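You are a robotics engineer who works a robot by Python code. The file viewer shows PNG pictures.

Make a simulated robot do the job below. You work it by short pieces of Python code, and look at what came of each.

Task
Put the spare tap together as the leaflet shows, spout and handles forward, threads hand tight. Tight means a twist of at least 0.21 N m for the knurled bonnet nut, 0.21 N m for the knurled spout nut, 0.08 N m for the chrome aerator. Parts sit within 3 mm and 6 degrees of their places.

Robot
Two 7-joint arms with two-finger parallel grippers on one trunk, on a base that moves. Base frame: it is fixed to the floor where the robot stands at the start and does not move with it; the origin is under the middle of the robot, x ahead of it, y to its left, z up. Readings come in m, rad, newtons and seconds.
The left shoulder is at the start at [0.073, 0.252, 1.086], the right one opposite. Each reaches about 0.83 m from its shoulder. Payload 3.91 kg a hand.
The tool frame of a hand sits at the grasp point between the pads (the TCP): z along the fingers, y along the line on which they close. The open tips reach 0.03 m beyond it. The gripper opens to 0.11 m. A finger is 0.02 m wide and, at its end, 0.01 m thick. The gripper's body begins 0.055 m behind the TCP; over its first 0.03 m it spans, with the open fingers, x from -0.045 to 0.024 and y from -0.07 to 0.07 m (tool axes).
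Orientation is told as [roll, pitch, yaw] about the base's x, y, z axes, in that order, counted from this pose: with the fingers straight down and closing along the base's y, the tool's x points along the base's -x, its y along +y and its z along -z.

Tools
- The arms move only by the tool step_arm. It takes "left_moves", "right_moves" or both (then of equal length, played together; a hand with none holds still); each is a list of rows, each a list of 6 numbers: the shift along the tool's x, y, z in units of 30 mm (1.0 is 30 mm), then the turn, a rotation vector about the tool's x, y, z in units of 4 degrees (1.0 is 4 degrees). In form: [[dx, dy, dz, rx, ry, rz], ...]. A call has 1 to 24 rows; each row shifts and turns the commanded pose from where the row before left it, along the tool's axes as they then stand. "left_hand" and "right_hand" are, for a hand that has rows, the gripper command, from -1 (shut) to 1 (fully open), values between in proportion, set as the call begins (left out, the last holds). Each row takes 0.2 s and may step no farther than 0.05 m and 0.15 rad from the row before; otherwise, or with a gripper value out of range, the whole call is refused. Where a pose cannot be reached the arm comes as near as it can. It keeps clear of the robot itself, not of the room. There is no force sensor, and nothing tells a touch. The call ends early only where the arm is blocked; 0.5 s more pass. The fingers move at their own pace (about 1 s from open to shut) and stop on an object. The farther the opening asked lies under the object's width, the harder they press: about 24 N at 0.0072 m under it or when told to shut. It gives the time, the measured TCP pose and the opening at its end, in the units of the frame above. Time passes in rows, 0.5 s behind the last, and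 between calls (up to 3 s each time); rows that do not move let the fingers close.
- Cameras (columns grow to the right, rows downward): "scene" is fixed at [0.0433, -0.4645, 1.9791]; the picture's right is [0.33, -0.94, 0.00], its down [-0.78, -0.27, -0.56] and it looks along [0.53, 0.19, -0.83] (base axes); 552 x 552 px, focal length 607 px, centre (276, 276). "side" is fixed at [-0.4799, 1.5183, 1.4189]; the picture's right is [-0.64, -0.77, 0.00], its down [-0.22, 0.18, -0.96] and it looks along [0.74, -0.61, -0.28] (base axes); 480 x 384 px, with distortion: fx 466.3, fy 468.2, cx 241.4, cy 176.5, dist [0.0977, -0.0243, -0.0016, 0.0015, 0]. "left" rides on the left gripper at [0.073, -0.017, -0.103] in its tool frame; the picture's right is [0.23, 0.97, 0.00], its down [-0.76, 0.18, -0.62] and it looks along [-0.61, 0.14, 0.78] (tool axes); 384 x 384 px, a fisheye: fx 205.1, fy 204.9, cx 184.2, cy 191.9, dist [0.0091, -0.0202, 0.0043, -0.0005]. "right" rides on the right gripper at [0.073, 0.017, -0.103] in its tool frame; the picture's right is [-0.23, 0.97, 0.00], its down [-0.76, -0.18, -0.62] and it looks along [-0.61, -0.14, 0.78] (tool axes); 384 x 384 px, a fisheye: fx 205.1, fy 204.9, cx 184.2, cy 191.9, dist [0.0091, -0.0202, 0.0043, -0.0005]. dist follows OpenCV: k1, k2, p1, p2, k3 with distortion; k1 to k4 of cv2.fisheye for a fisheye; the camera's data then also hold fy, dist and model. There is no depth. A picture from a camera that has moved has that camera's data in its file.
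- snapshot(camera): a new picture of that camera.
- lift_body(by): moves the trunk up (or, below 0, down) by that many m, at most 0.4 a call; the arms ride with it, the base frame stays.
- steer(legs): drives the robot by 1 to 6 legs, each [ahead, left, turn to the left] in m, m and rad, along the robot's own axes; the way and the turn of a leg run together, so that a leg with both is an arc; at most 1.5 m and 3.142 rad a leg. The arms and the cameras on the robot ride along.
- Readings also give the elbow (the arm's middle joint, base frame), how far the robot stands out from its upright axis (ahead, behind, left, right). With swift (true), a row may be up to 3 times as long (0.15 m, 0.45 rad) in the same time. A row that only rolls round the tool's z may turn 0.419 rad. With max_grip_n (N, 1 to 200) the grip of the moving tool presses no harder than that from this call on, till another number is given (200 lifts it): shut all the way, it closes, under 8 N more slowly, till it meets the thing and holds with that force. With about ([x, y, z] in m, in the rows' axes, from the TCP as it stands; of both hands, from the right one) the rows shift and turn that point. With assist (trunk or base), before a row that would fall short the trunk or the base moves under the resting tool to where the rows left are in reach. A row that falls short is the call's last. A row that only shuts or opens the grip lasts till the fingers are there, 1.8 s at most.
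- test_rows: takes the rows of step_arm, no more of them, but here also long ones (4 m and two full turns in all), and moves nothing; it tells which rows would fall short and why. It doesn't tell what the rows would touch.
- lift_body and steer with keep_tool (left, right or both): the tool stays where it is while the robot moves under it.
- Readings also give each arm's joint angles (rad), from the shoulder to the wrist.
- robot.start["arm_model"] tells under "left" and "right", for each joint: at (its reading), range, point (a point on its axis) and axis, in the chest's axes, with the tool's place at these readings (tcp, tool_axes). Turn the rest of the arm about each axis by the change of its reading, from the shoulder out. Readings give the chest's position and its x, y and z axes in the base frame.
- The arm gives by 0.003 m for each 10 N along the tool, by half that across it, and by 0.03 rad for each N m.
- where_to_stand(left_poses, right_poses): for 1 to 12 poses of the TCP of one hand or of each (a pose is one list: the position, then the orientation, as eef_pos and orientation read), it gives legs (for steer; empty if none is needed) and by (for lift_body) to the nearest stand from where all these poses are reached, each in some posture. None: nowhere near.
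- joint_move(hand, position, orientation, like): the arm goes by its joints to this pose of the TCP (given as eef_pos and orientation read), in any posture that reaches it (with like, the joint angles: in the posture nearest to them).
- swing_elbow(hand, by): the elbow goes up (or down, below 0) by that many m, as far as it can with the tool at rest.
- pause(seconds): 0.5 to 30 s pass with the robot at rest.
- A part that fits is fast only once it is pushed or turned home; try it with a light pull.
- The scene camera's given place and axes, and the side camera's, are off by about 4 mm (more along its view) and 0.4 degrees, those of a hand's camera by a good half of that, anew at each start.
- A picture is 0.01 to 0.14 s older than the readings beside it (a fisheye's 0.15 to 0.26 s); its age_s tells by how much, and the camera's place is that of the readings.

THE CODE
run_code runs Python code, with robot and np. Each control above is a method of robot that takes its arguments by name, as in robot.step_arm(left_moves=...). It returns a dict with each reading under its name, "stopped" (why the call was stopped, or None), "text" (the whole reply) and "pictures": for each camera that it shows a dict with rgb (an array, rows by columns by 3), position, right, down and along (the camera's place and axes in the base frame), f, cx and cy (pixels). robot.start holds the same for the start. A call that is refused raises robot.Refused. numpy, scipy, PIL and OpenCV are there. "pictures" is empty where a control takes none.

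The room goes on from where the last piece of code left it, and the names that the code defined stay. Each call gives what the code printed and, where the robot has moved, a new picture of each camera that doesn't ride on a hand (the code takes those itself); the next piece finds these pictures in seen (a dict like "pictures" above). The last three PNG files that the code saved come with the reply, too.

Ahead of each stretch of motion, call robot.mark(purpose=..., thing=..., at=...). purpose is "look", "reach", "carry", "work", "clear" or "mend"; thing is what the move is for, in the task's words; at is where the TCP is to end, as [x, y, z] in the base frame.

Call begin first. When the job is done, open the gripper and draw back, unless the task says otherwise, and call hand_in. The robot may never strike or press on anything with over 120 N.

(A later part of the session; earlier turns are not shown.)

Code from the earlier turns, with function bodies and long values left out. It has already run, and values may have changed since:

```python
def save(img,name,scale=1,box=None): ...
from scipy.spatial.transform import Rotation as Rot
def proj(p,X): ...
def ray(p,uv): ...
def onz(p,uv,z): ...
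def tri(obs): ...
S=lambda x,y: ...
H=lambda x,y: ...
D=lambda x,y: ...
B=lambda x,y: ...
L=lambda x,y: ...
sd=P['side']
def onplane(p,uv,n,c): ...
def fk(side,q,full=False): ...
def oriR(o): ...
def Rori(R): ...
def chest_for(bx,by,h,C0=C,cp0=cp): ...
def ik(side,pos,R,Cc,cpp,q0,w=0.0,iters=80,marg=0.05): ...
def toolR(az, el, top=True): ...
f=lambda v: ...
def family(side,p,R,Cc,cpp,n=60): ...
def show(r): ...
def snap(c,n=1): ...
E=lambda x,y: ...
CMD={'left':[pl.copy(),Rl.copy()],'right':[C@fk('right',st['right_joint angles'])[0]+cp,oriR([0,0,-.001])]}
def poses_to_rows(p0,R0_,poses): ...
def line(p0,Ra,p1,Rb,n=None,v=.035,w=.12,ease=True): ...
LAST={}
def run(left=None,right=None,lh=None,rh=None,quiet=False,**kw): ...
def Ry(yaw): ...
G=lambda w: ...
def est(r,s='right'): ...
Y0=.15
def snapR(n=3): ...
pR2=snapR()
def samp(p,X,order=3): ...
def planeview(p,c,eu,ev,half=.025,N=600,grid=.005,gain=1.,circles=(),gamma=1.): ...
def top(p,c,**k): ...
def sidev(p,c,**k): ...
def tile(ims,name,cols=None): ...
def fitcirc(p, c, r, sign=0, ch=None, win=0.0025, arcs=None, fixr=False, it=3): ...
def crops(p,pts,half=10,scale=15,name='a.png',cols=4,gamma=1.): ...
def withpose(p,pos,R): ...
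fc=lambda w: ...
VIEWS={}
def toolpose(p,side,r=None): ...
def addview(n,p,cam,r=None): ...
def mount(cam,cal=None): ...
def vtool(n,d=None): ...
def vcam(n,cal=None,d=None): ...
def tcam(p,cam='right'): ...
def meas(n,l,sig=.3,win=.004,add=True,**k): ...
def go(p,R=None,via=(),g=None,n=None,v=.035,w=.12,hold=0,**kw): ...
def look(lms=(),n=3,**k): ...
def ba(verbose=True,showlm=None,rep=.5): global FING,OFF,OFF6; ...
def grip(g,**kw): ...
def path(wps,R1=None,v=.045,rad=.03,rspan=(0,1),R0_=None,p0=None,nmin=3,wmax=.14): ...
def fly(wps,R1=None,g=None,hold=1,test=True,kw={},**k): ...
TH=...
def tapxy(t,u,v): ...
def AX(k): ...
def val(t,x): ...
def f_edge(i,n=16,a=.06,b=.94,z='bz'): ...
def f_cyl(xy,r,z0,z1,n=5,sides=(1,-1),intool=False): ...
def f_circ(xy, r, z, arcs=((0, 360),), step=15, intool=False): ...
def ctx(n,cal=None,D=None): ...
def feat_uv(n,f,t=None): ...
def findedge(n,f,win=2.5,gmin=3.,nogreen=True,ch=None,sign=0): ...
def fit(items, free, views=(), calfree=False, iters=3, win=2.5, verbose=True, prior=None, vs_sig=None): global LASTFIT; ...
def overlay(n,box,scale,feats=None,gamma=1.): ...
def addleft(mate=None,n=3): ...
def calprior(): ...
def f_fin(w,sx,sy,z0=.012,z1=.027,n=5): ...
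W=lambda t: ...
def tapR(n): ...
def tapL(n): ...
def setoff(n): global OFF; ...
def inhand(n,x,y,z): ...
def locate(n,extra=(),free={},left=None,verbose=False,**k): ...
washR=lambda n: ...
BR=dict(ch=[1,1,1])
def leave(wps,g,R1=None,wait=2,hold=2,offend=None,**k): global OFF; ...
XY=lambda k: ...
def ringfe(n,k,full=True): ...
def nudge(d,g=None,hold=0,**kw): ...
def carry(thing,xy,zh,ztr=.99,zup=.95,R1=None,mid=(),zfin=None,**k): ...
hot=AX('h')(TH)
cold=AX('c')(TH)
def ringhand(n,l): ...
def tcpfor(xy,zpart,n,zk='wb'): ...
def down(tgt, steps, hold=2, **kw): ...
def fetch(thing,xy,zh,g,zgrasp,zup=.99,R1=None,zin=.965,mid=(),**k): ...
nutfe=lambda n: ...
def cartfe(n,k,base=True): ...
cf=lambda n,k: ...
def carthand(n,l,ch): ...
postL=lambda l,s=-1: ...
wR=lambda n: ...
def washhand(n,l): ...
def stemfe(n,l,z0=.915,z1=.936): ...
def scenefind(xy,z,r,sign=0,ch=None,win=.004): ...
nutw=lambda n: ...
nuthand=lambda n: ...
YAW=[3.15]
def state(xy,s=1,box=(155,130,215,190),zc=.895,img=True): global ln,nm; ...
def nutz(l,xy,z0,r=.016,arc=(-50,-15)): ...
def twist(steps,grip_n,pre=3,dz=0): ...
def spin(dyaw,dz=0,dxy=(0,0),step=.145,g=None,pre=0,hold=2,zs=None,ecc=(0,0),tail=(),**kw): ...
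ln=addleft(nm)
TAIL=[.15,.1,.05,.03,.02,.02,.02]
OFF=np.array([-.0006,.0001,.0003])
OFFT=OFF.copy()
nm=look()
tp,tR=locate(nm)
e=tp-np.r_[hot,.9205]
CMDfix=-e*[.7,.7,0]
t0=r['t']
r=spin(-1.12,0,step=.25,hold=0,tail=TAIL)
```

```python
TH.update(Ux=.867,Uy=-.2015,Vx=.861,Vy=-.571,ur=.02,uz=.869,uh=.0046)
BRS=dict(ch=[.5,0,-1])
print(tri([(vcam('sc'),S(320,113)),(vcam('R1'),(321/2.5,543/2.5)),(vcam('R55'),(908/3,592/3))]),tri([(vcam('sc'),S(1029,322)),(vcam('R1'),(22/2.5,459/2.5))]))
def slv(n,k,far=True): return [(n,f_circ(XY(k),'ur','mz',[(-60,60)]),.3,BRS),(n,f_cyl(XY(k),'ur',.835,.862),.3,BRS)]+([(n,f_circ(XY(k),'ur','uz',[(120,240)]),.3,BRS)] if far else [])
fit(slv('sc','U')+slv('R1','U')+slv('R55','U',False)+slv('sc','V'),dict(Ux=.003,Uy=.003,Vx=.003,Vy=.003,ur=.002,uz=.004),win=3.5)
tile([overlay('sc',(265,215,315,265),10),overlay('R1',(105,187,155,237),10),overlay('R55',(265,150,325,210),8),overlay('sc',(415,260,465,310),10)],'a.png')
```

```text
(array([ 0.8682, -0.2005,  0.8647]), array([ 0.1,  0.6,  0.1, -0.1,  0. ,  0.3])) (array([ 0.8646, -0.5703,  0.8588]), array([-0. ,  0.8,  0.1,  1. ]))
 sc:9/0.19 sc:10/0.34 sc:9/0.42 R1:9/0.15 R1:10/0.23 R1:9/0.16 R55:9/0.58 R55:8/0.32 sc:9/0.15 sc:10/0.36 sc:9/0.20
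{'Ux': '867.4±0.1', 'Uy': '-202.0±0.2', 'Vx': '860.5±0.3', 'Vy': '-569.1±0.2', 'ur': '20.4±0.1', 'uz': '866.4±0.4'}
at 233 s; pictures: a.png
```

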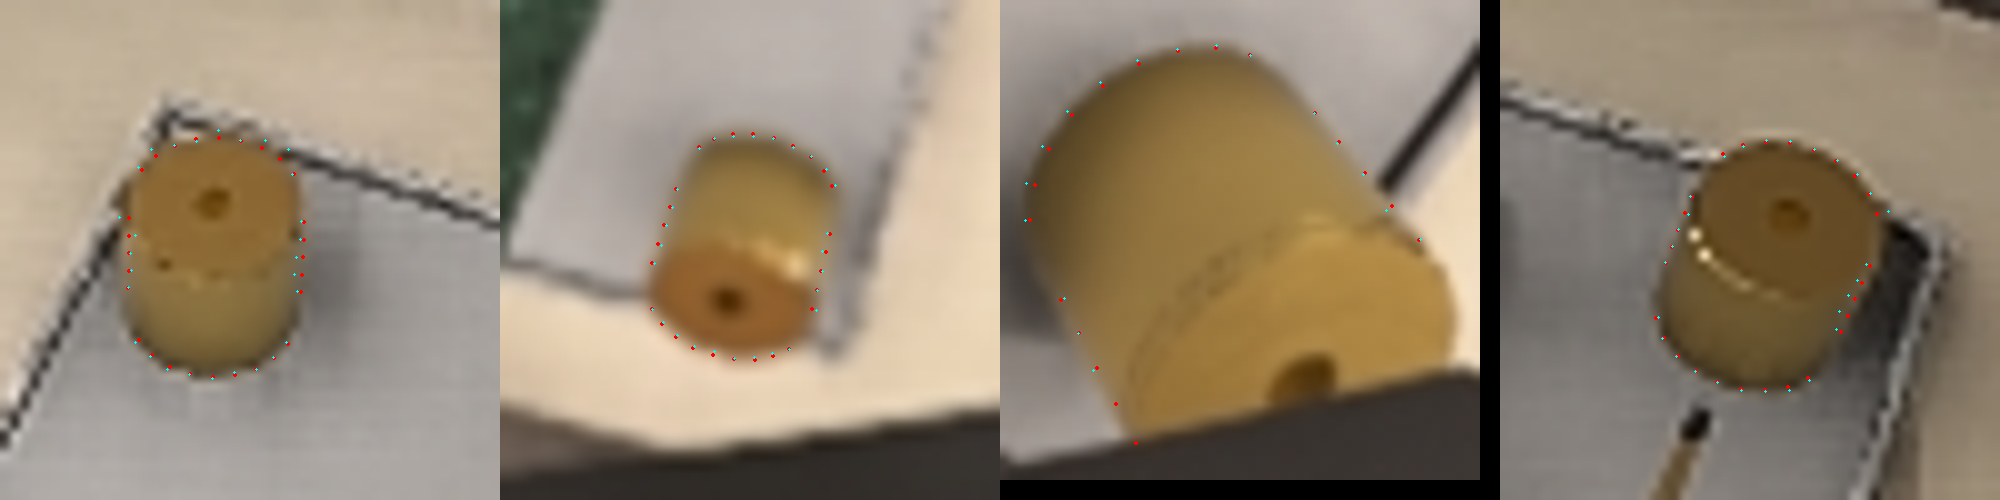

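```python
OFF=np.array([-.0004,.0006,.0006]);OFFM=np.array([.0025,.001,0])
U=XY('U')(TH)
r=fetch('brass sleeve',U,.912,G(.044),.878,zup=1.005,zin=.96,R1=Ry(Y0),mid=[[.70,-.17,1.0]],hold=3);YAW[0]=Y0
nm=look();save(VIEWS[nm]['p']['rgb'],'a.png',2.5)
slw=lambda n,k:[(n,f_circ(XY(k),'uh','uz',[(-75,75)]),.2,BR),(n,f_circ(XY(k),'ur','uz',[(130,230)]),.25,BRS),(n,f_circ(XY(k),'ur','mz',[(-60,60)]),.25,BRS)]
fit(slw(nm,'U'),dict(Ux=.002,Uy=.002,ur=.0005,uz=.0015,uh=.0005),win=3.5);overlay(nm,(150,105,210,175),10).save('b.png')
```

```text
right t 238.0 pos [0.8669, -0.2024, 0.9122] err mm [2.  0.6 0.2] rot mrad [ 0. -1.  6.] w 0.0447 q [ 2.04  1.12 -1.44  1.37  1.53 -1.64  0.59] elb [0.6215, -0.3893, 1.0829]
 R66:11/0.12 R66:7/0.12 R66:9/0.05
{'Ux': '866.3±0.3', 'Uy': '-202.4±0.1', 'ur': '20.7±0.2', 'uz': '867.2±0.8', 'uh': '4.4±0.1'}
at 238 s; pictures: scene, side, a.png, b.png
```

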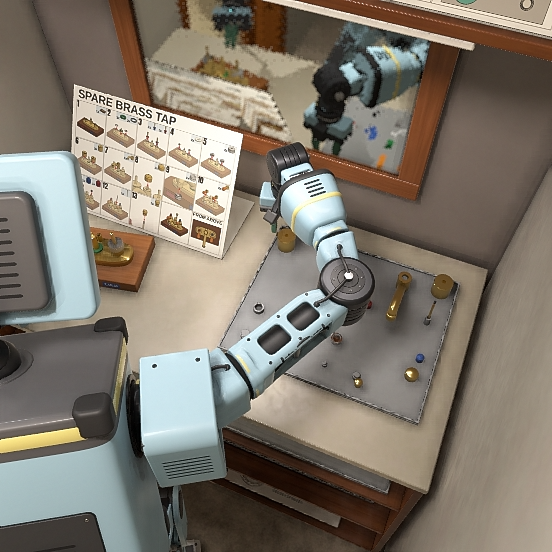

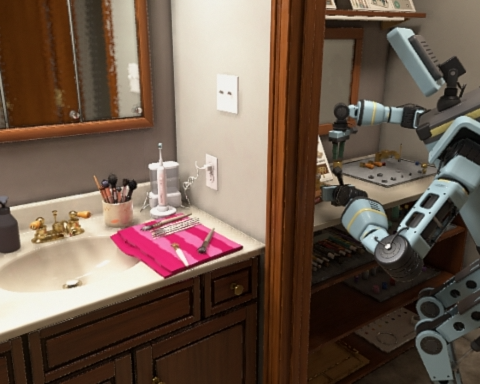

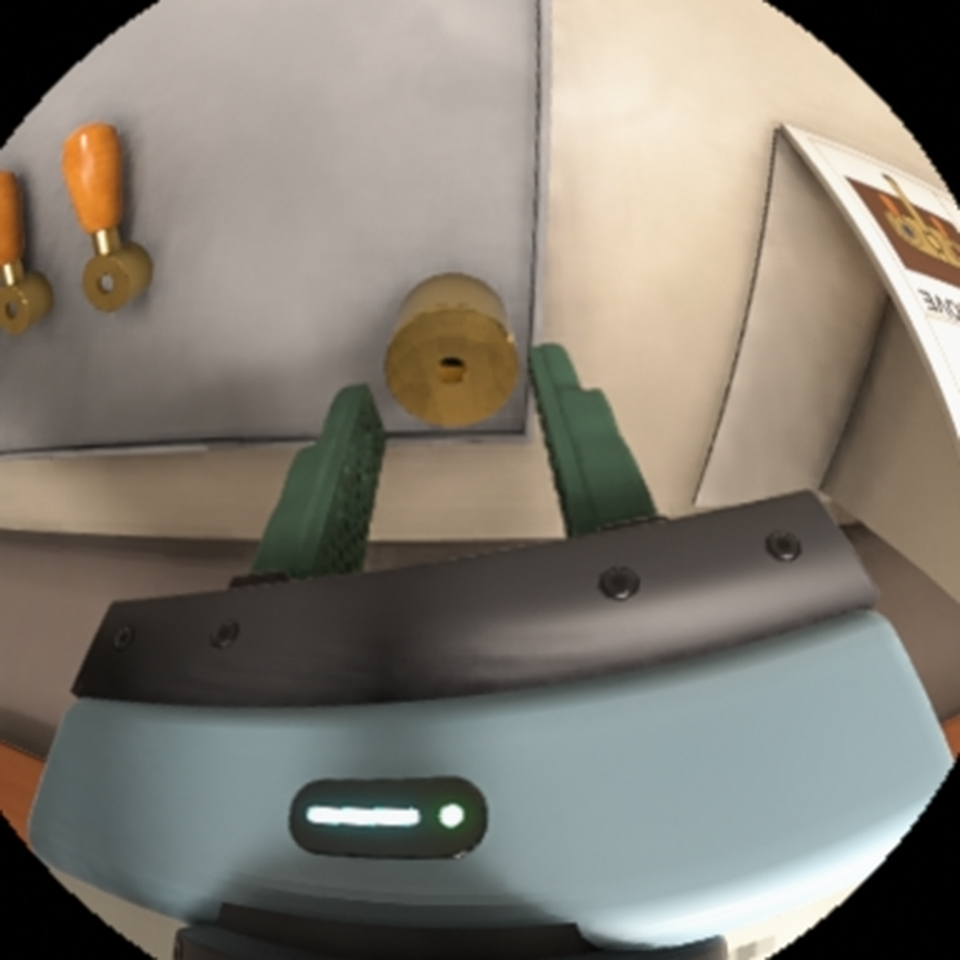

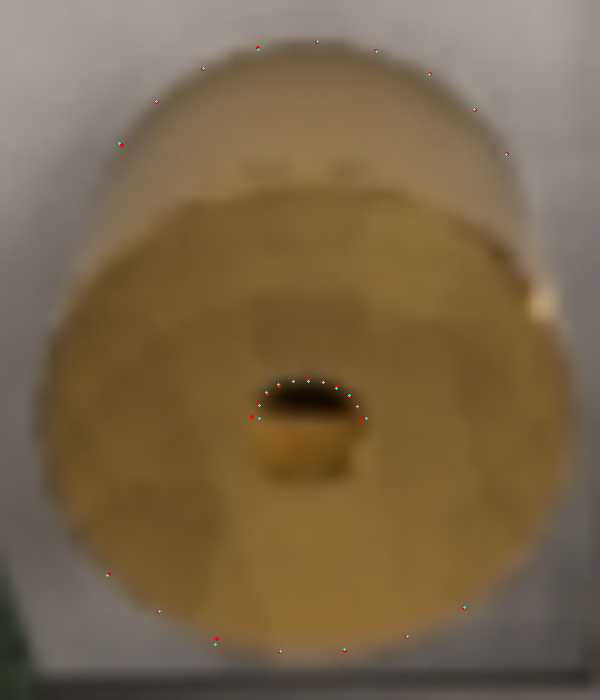

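```python
def pick(xy,z,g,lat=True,n=3,pre=0):
    global OFF
    setoff(nm);OFF[2]=np.clip(LAST['right_eef_pos'][2]-CMD['right'][0][2],-.0004,.001)*.5+.0002
    ps=[tuple(CMD['right'])]*pre+line(*CMD['right'],np.r_[xy,z]-OFF,CMD['right'][1],n=n);return run(right=ps+ps[-1:]*3,rh=g)
r=pick(XY('U')(TH),.878,G(.054),pre=1)
nm=look();fit(slw(nm,'U'),dict(Ux=.002,Uy=.002),verbose=False);e=vtool(nm)[0]-np.r_[XY('U')(TH),.878];print(e)
assert np.abs(e[:2]).max()<.0025
r=nudge(-e*[.6,.6,0],g=-1,hold=3,max_grip_n=16)
assert .037<r['right_width']<.043
OFF=np.array([.002,.001,.0003]);OFFT=np.array([-.0006,.0005,.0005])
r=carry('brass sleeve',hot,.963,zup=.97,ztr=1.035,zfin=.921,mid=[[.70,-.15,1.02]],hold=3)
nm=look();ln=addleft(nm);locate(nm,postL(ln,1),left=ln)
TH.update(wx=0,wy=0,wr=.0205,wi=.0044,wt=.0115,wb=.0505)
slh=lambda n,l:[(n,f_circ(W,'wi','wt',[(-75,75)],intool=True),.15,BR),(n,f_circ(W,'wr','wt',[(135,225)],intool=True),.3,{}),(n,f_circ(W,'wr','wb',[(-45,45)],intool=True),.5,{}),(l,f_cyl(W,'wr',.036,.048,intool=True,n=4),.3,{}),(l,f_circ(W,'wr','wb',[(-50,50)],intool=True),.4,{})]
fit(slh(nm,ln),dict(wx=.001,wy=.0005,wt=.001,wb=.001,wr=.0003))
e=inhand(nm,TH['wx'],TH['wy'],TH['wt'])-np.r_[hot,TH['Sz']];print('top-stem mm',np.round(e*1000,1))
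tile([overlay(nm,(150,120,225,195),8),overlay(ln,(100,45,175,120),8)],'a.png')
```

```text
right t 239.8 pos [0.8665, -0.2039, 0.878] err mm [ 2.4 -0.3  0.3] rot mrad [ 0. -1.  6.] w 0.0547 q [ 1.97  1.12 -1.44  1.37  1.51 -1.57  0.59] elb [0.62, -0.3918, 1.0711]
[ 0.0002  0.0004 -0.001 ]
right t 241.4 pos [0.8665, -0.2039, 0.8782] err mm [ 2.5 -0.   0.5] rot mrad [ 0. -1.  6.] w 0.0407 q [ 1.97  1.12 -1.44  1.37  1.51 -1.57  0.59] elb [0.62, -0.3918, 1.0711]
right t 245.9 pos [0.6794, 0.2407, 0.9612] err mm [-0.6 -1.1 -1.3] rot mrad [ 0. -1.  6.] w 0.0407 q [ 2.16  0.09 -1.49  1.09  1.59 -1.68  1.34] elb [0.6272, -0.0607, 1.1189]
R68 tool [0.6796 0.2418 0.9617] ori [  1.8   0.4 155.9] d [-0.5  0.6  0.7  0.1  0.2  0.5] off [-0.4 -0.  -0.8]
 R68:10/0.24 R68:7/0.19 R68:7/0.09 L68:8/0.11 L68:7/0.25
{'wx': '0.1±0.2', 'wy': '0.1±0.1', 'wt': '10.0±0.4', 'wb': '50.1±0.2', 'wr': '20.7±0.1'}
top-stem mm [ 0.1 -0.4 11.6]
at 246 s; pictures: scene, side, a.png
```

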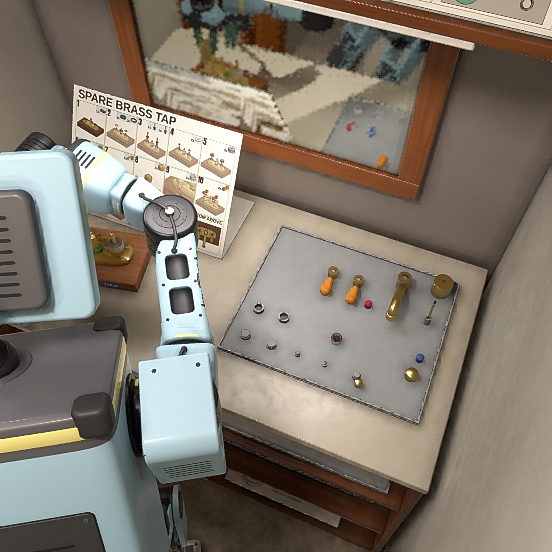

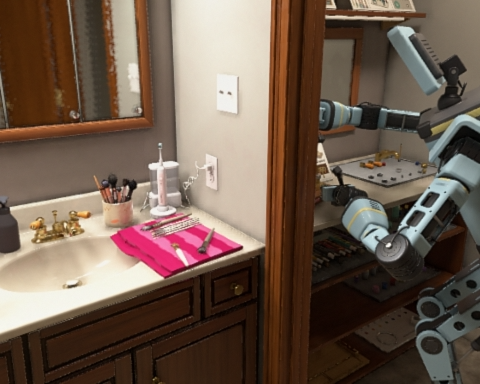

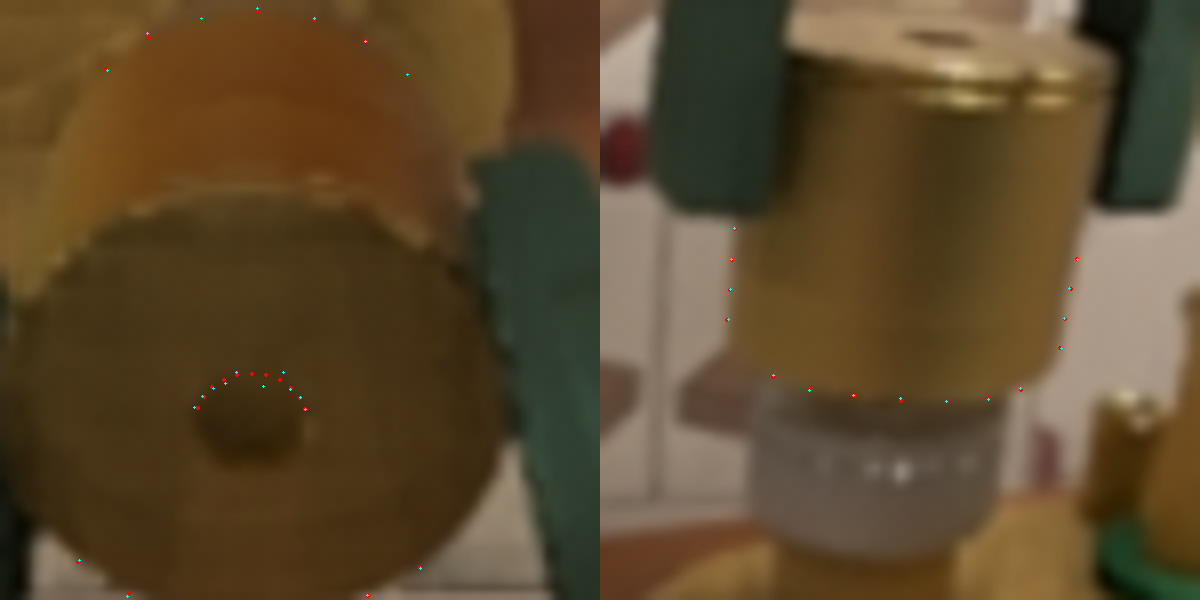

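```python
OFF=np.array([-.0005,.0001,.0002])
r=down(tcpfor(hot,.9402,nm,'wt'),[.008,.0055,.003,0,-.003],hold=2)
nm=look();ln=addleft(nm);locate(nm,postL(ln,1),left=ln)
e=inhand(nm,TH['wx'],TH['wy'],TH['wt'])-np.r_[hot,TH['Sz']];print('top-stem mm',np.round(e*1000,1))
o1=overlay(nm,(150,120,225,195),8,[i[1] for i in slh(nm,ln)[:3]]);o1.save('a.png')
assert e[2]<-.0015 and OFF[2]<.002
r=down(tcpfor(hot,.8707,nm,'wb'),[.02,.012,.005,.001,-.001,-.003],hold=3)
nm=look();ln=addleft(nm);locate(nm,postL(ln,1),left=ln)
e=inhand(nm,TH['wx'],TH['wy'],TH['wb'])-np.r_[hot,TH['dz']];print('bottom-plate mm',np.round(e*1000,1))
tile([o1,overlay(nm,(150,120,225,195),8,[i[1] for i in slh(nm,ln)[:3]]),sidev(vcam(ln),np.r_[hot,.89],half=.035,gamma=.8)],'a.png')
```

```text
right t 248.0 pos [0.6787, 0.2426, 0.9465] err mm [-1.3  0.5 -0.5] rot mrad [ 0. -3.  6.] w 0.0407 q [ 2.14  0.09 -1.5   1.1   1.57 -1.66  1.35] elb [0.627, -0.062, 1.1112]
R69 tool [0.6788 0.2421 0.9466] ori [  1.1  -1.2 157. ] d [-0.1  0.1  0.7 -0.3  0.1  1.1] off [-1.2  0.  -0.4]
top-stem mm [-0.7 -0.1 -3.6]
right t 249.8 pos [0.6778, 0.2413, 0.9204] err mm [-2.9 -0.8  2.2] rot mrad [ 0. -3.  6.] w 0.0407 q [ 2.12  0.1  -1.51  1.11  1.55 -1.63  1.35] elb [0.6319, -0.0605, 1.0937]
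R70 tool [0.6784 0.2423 0.9207] ori [  0.2  -0.5 156. ] d [ 0.3  1.   0.4  0.1 -0.2  0.4] off [-2.3  0.2  2.5]
bottom-plate mm [-1.1  0.1 -0.1]
at 250 s; pictures: scene, side, a.png
```

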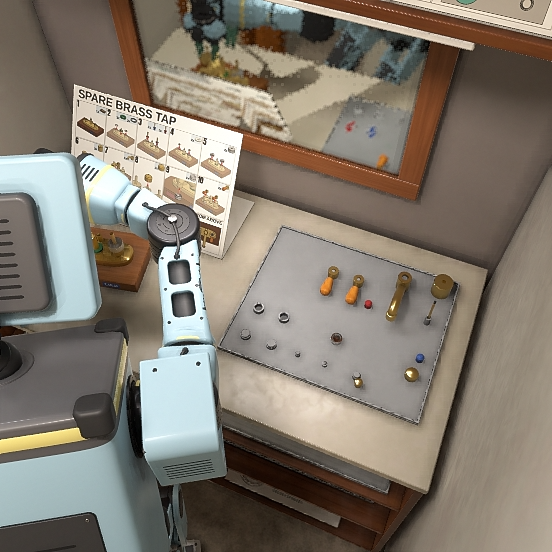

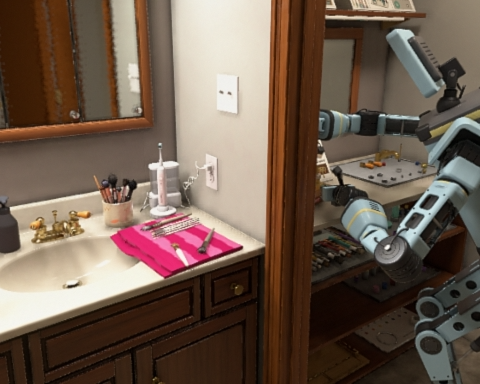

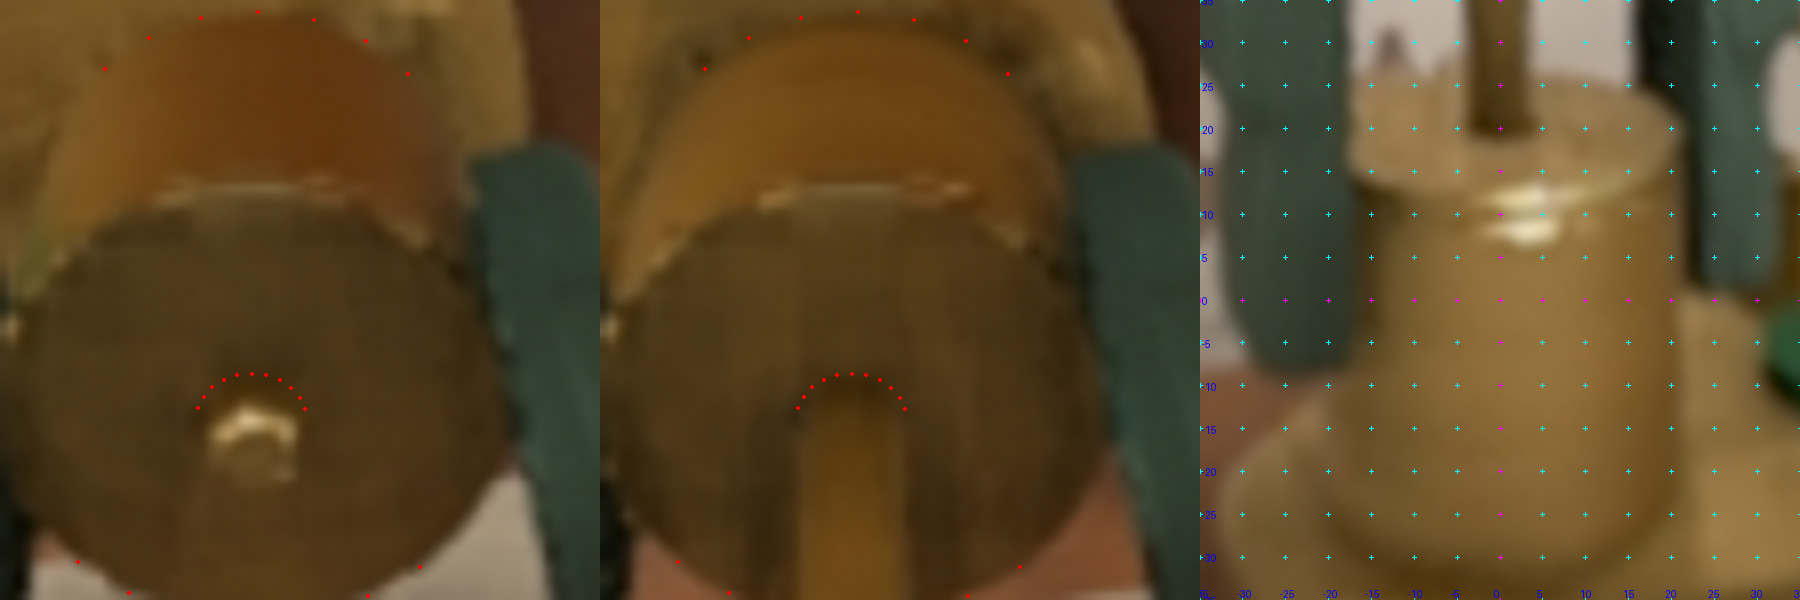

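```python
PARTR=np.eye(3)
def ctx(n,cal=None,D=None):
    D=D or {};v=VIEWS[n];c=vcam(n,None if cal is None else cal[v['cam']],D.get(n))
    m=n if v['cam']=='right' else v.get('mate')
    if not m: return c,None
    tp,tR=vtool(m,D.get(m));return c,(tp,tR@PARTR)
def inhand(n,x,y,z):
    tp,tR=vtool(n);return tp+tR@PARTR@[x,y,z]
def tcpfor(xy,zpart,n,zk='wb'):
    return np.r_[xy,zpart]-vtool(n)[1]@PARTR@[TH['wx'],TH['wy'],TH[zk]]
TILT=np.radians(9);Rt_=lambda yaw,t=None:oriR([0,-(TILT if t is None else t),yaw]);print(Rt_(0)[:,2])
V=scenefind(XY('V')(TH),.8665,.0044,1,win=.003);V=XY('V')(TH)
zc=.8665-.011 # pads' contact height; the point 19 mm down the fingers lies on the sleeve's axis
Rs=Rt_(-.25);pg=np.r_[V,zc]-Rs[:,2]*.019;print(pg)
OFF=np.array([-.0012,0,.0002]);OFFM=np.array([.003,.0005,0])
robot.mark(purpose='reach',thing='brass sleeve',at=pg.tolist())
c=CMD['right'][0]+OFF
r=leave([[c[0],c[1],1.01],[.70,-.2,1.01],[pg[0]-.02,pg[1]+.01,.985],pg+[0,0,.038]],G(.046),R1=Rs,offend=OFFM,rad=.04,hold=3,rspan=(.15,.9))
nm=look();save(VIEWS[nm]['p']['rgb'],'a.png',2.5)
fit(slw(nm,'V'),dict(Vx=.002,Vy=.002),win=4);overlay(nm,(150,105,220,185),8).save('b.png')
ln=addleft(None);fit(tapL(ln),{},[ln],verbose=False);sidev(vcam(ln),np.r_[hot,.90],half=.045,gamma=.8).save('c.png')
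```

```text
[ 0.1564  0.     -0.9877]
scene [ 0.8612 -0.5701  0.8665] 0.0042 0.19
[ 0.8576 -0.5684  0.8743]
right t 256.0 pos [0.8371, -0.5481, 0.9786] err mm [4.3 1.5 1. ] rot mrad [-1. -1.  9.] w 0.0458 q [ 2.04  1.6  -1.22  1.09  1.4  -1.67  0.21] elb [0.5105, -0.5015, 1.0924]
right t 257.2 pos [0.8605, -0.5668, 0.9124] err mm [5.9 2.1 0.1] rot mrad [-0. -5.  8.] w 0.0458 q [ 1.92  1.53 -1.29  0.91  1.5  -1.47  0.11] elb [0.5322, -0.4922, 1.0829]
 R71:11/0.11 R71:7/0.33 R71:9/0.28
{'Vx': '858.3±0.1', 'Vy': '-570.2±0.1'}
at 257 s; pictures: scene, side, a.png, b.png, c.png
```

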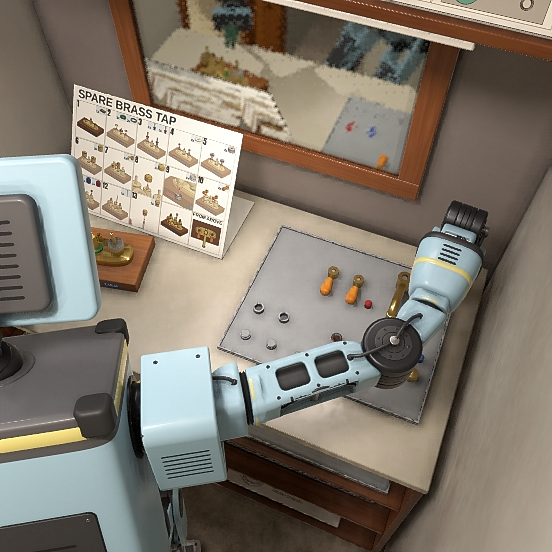

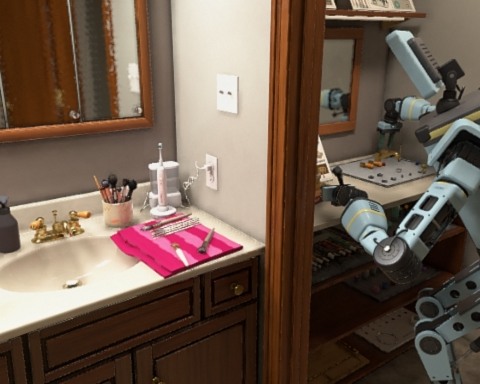

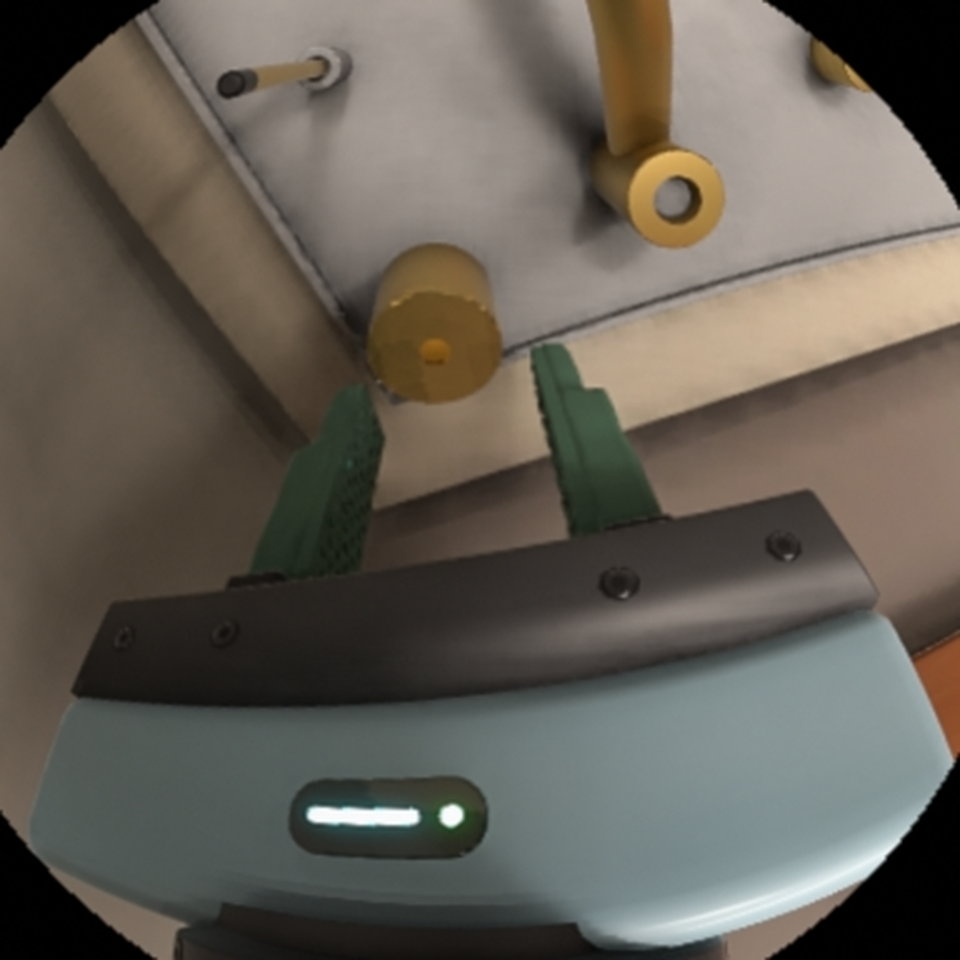

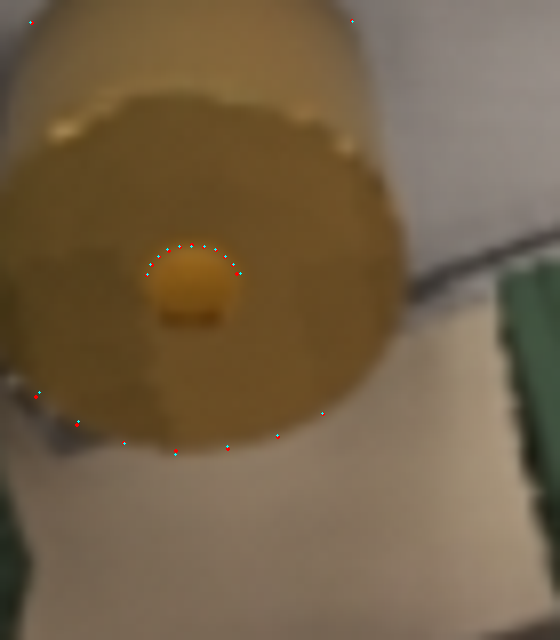

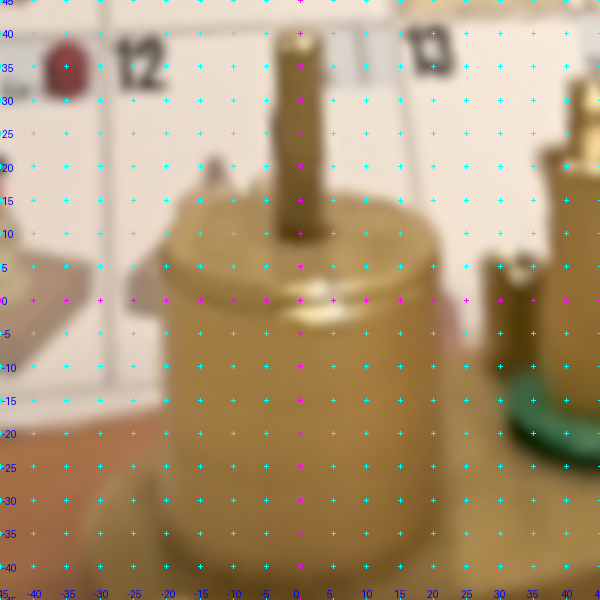

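```python
def rebase(rv,off):
    global OFF
    CMD['right']=[CMD['right'][0]+np.array(off),Rot.from_rotvec(rv).as_matrix()@CMD['right'][1]];OFF=np.zeros(3)
print(setoff(nm))
rebase([0,-.002,.0068],[.0056,.0018,0])
V=XY('V')(TH);pg=np.r_[V,zc]-Rs[:,2]*.019
p1=np.r_[pg[:2],.903];ps=[(CMD['right'][0]*.4+p1*.6,Rs),(p1,Rs),(pg+[0,0,.015],Rs),(pg+[0,0,.005],Rs),(pg,Rs)]
r=run(right=ps+ps[-1:]*3,rh=G(.054))
nm=look();fit(slw(nm,'V'),dict(Vx=.002,Vy=.002),verbose=False);e=vtool(nm)[0]-(np.r_[XY('V')(TH),zc]-Rs[:,2]*.019);print(e)
assert np.abs(e[:2]).max()<.003
r=nudge(-e*[.6,.6,0],g=-1,hold=3,max_grip_n=18)
assert .037<r['right_width']<.043
PARTR=Rs.T@Ry(-.25)
q=Ry(-.25).T@(np.r_[V,.8665]-pg);print(q);TH.update(wx=q[0],wy=0,wt=q[2],wb=q[2]+.0395)
OFF=np.zeros(3);OFFT=np.array([-.0008,-.0003,.0003])
xy=cold-(Ry(Y0)@[TH['wx'],0,0])[:2]
r=carry('brass sleeve',xy,.9402+.011+TH['wt'],zup=1.0,ztr=1.03,zfin=.918,R1=Rt_(Y0),mid=[[.70,-.2,1.02]],hold=3)
nm=look();ln=addleft(nm);locate(nm,left=ln)
slh=lambda n,l:[(n,f_circ(W,'wi','wt',[(-75,75)],intool=True),.15,BR),(n,f_circ(W,'wr','wt',[(135,225)],intool=True),.3,{}),(n,f_circ(W,'wr','wb',[(-45,45)],intool=True),.5,{}),(l,f_cyl(W,'wr',.034,.045,intool=True,n=4),.3,{}),(l,f_circ(W,'wr','wb',[(-50,50)],intool=True),.4,{})]
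fit(slh(nm,ln),dict(wx=.001,wy=.0005,wt=.001,wb=.001),win=3)
e=inhand(nm,TH['wx'],TH['wy'],TH['wt'])-np.r_[cold,TH['Sz']];print('top-stem mm',np.round(e*1000,1))
tile([overlay(nm,(150,120,225,200),8),overlay(ln,(180,50,255,130),8)],'a.png')
```

```text
[ 0.0059  0.0022 -0.0001]
right t 259.1 pos [0.8552, -0.5686, 0.8748] err mm [-0.3  0.9  0.5] rot mrad [ 0. -7.  0.] w 0.0539 q [ 1.82  1.56 -1.35  0.94  1.59 -1.35  0.13] elb [0.5239, -0.4942, 1.0799]
[-0.0015  0.0005 -0.0005]
right t 260.4 pos [0.8565, -0.5698, 0.8744] err mm [ 0.1 -0.1  0.1] rot mrad [-2.  2. -3.] w 0.0408 q [ 1.82  1.54 -1.35  0.92  1.58 -1.36  0.12] elb [0.5274, -0.4911, 1.0773]
[-0.003  -0.      0.0078]
right t 266.1 pos [0.6925, 0.1395, 0.9588] err mm [-0.3 -1.4  0.1] rot mrad [ 1. -1. -3.] w 0.0408 q [ 2.22  0.44 -1.53  1.61  1.52 -1.65  1.52] elb [0.6657, -0.1732, 1.1189]
right t 266.6 pos [0.6928, 0.1409, 0.9608] err mm [ 0.  -0.   2.1] rot mrad [ 1. -3. -5.] w 0.0408 q [ 2.22  0.44 -1.53  1.61  1.52 -1.65  1.51] elb [0.6629, -0.172, 1.1148]
R73 tool [0.6927 0.1402 0.9596] ori [   1.7 -157.9  147.1] d [ 0.5 -0.9 -0.  -0.7  0.2  1.2] off [-0.  -0.7  0.9]
 R73:11/0.08 R73:7/0.16 R73:7/0.40 L73:8/0.31 L73:7/0.14
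{'wx': '-3.2±0.2', 'wy': '0.1±0.1', 'wt': '6.3±0.2', 'wb': '46.5±0.2'}
top-stem mm [ 1.  -0.3 13.2]
at 267 s; pictures: scene, side, a.png
```

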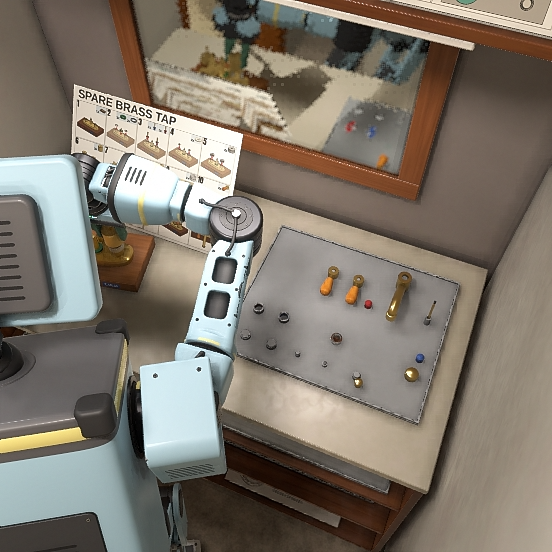

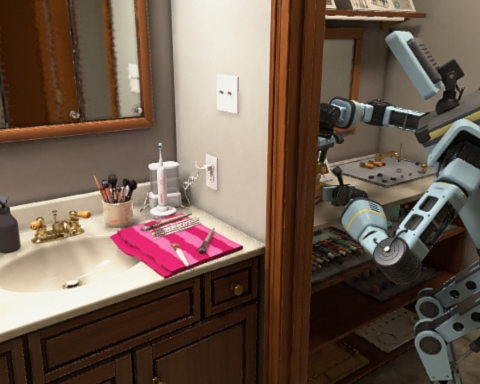

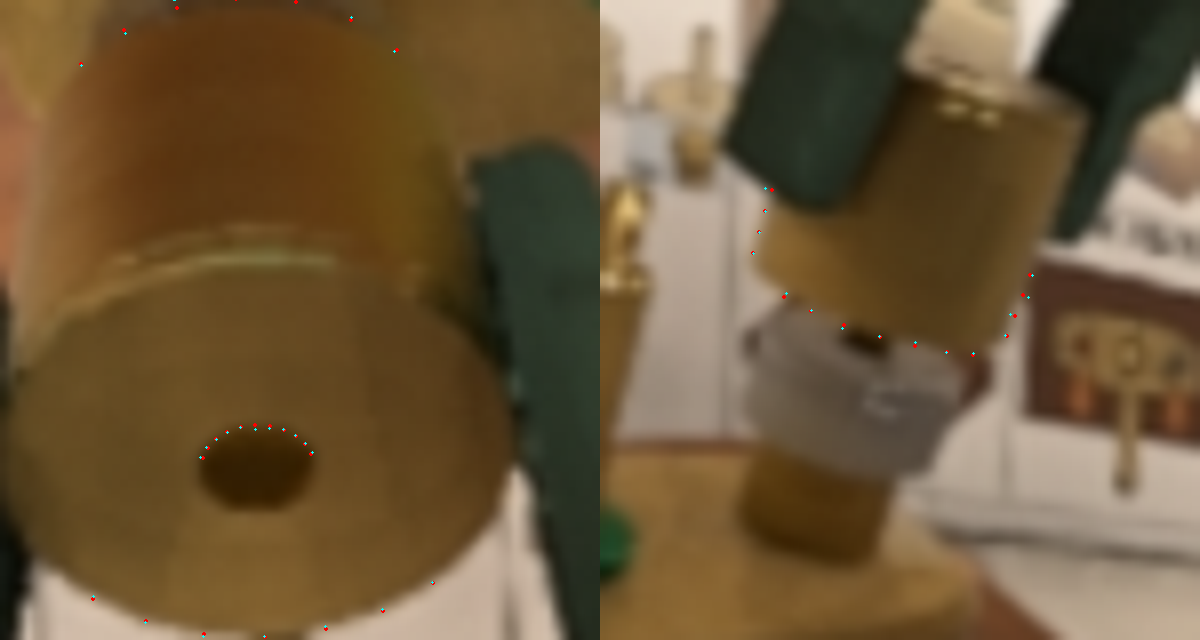

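```python
OFF=np.array([-.0002,-.0005,.0007])
r=down(tcpfor(cold,.9402,nm,'wt'),[.009,.006,.003,0,-.003],hold=2)
nm=look();ln=addleft(nm);locate(nm,left=ln)
e=inhand(nm,TH['wx'],TH['wy'],TH['wt'])-np.r_[cold,TH['Sz']];print('top-stem mm',np.round(e*1000,1))
o1=overlay(nm,(150,125,225,200),8,[i[1] for i in slh(nm,ln)[:3]]);o1.save('a.png')
assert e[2]<-.0015 and OFF[2]<.002
r=down(tcpfor(cold,.8707,nm,'wb'),[.02,.012,.005,.001,-.001,-.003],hold=3)
nm=look();ln=addleft(nm);locate(nm,left=ln)
e=inhand(nm,TH['wx'],TH['wy'],TH['wb'])-np.r_[cold,TH['dz']];print('bottom-plate mm',np.round(e*1000,1))
tile([o1,overlay(nm,(150,125,225,200),8,[i[1] for i in slh(nm,ln)[:3]]),sidev(vcam(ln),np.r_[cold,.89],half=.035,gamma=.8)],'a.png')
```

```text
right t 268.1 pos [0.6921, 0.1417, 0.9431] err mm [0.2 0.7 0.3] rot mrad [ 1. -1. -3.] w 0.0408 q [ 2.2   0.44 -1.54  1.62  1.49 -1.62  1.52] elb [0.6642, -0.1718, 1.1082]
R74 tool [0.6916 0.1406 0.9428] ori [   1.5 -155.7  147.3] d [-0.4 -0.6  0.6 -0.2  0.4  1.5] off [-0.4 -0.4  0. ]
top-stem mm [-0.2  0.1 -3.7]
right t 270.0 pos [0.6925, 0.1409, 0.9165] err mm [0.3 0.1 2.3] rot mrad [ 3. -2. -6.] w 0.0408 q [ 2.17  0.45 -1.57  1.63  1.46 -1.58  1.53] elb [0.6646, -0.1722, 1.0995]
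R75 tool [0.6918 0.1402 0.9169] ori [   1.3 -158.1  146.6] d [-0.3 -1.   0.7 -0.5  0.3  1.9] off [-0.4 -0.6  2.7]
bottom-plate mm [ 0.1 -0.3 -0.3]
at 270 s; pictures: scene, side, a.png
```

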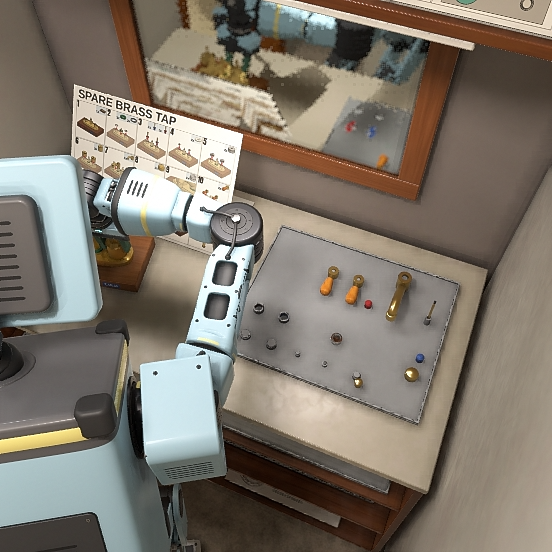

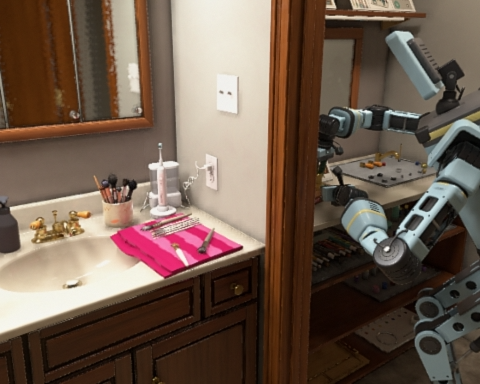

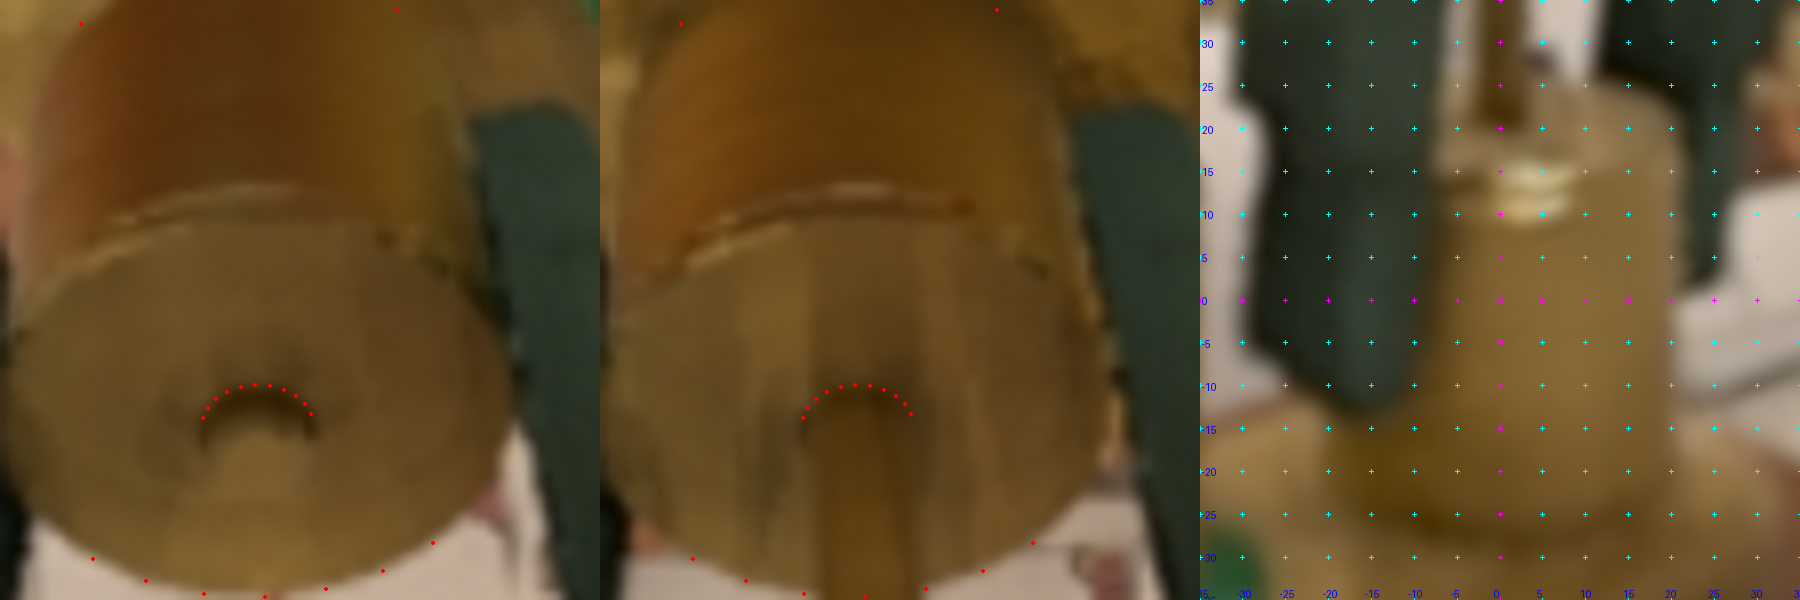

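```python
ct=tcam(pR2)
for uv in [(120+1050/9,110+420/9),(120+975/9,110+415/9),(120+915/9,110+262/9),(120+1240/9,110+875/9)]:
    q=onplane(ct,uv,[1,0,0],.0098);print('finger outline: thickness',round(q[1]-.0197,4),'above tip',round(.03-q[2],4))
print('hub top',tri([(vcam('R71'),(677/2.5,198/2.5)),(vcam('sc'),S(853,303))]))
tile([overlay('R71',(220,0,310,110),7,[]),overlay('R37',(245,125,335,235),7,[]),overlay('R44',(0,105,90,215),7,[])],'a.png')
save(sd['rgb'],'b.png',20,(365,140,410,170))
```

```text
finger outline: thickness 0.0151 above tip 0.0298
finger outline: thickness 0.0106 above tip 0.0275
finger outline: thickness 0.0106 above tip 0.0031
finger outline: thickness 0.0151 above tip 0.0721
hub top (array([ 0.8423, -0.4863,  0.8662]), array([0.2, 0.1, 0.2, 0.7]))
at 270 s; pictures: a.png, b.png
```

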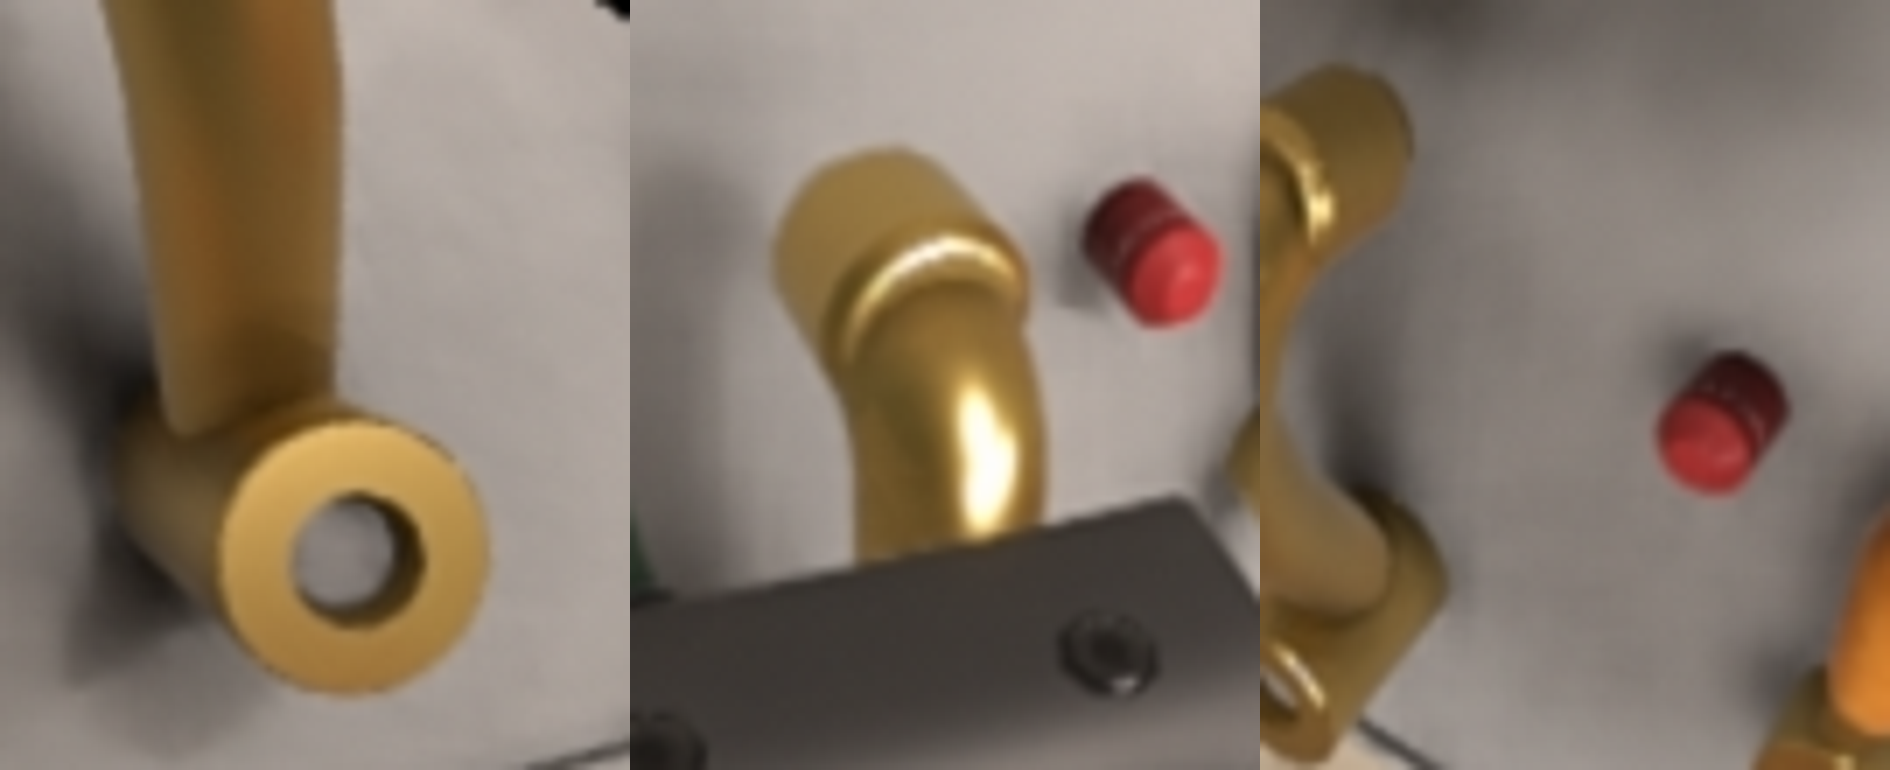

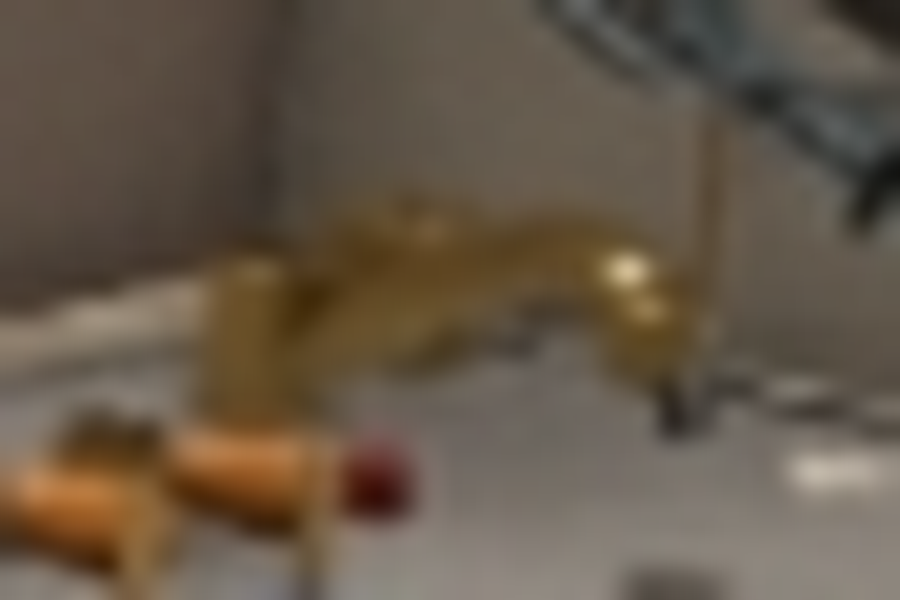

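```python
print(tri([(vcam('R37'),(245+262/7,125+240/7)),(vcam('R2'),(375/8,160+175/8)),(vcam('sc'),S(790,482))]))
TH.update(Hx=.8423,Hy=-.4863,hr=.0145,hz=.867,hi=.0075,Ox=.733,Oy=-.479,orr=.012,oz0=.855,oz1=.873)
hubfe=lambda n:[(n,f_circ(XY('H'),'hr','hz',[(70,290)]),.25,BRS),(n,f_circ(XY('H'),'hi','hz'),.25,{})]
fit(hubfe('R71')+hubfe('sc'),dict(Hx=.002,Hy=.002,hr=.002,hz=.003,hi=.001),win=3)
outfe=lambda n:[(n,f_circ(XY('O'),'orr','oz0',[(-75,75)]),.3,BRS),(n,f_cyl(XY('O'),'orr',lambda t:t['oz0']+.002,lambda t:t['oz0']+.011,n=3),.3,BRS)]
tile([overlay('R37',(245,125,335,215),7,[i[1] for i in outfe('R37')]),overlay('R2',(0,150,90,240),7,[i[1] for i in outfe('R37')]),overlay('R5',(0,190,90,280),7,[i[1] for i in outfe('R37')])],'a.png')
```

```text
(array([ 0.7322, -0.4794,  0.868 ]), array([ 0. ,  0.4, -0.1, -0.5, -0.3,  0.3]))
 R71:15/0.20 R71:24/0.15 sc:15/0.27 sc:24/0.84
{'Hx': '842.2±0.2', 'Hy': '-486.9±0.2', 'hr': '15.0±0.1', 'hz': '868.0±0.5', 'hi': '7.3±0.0'}
at 270 s; pictures: a.png
```

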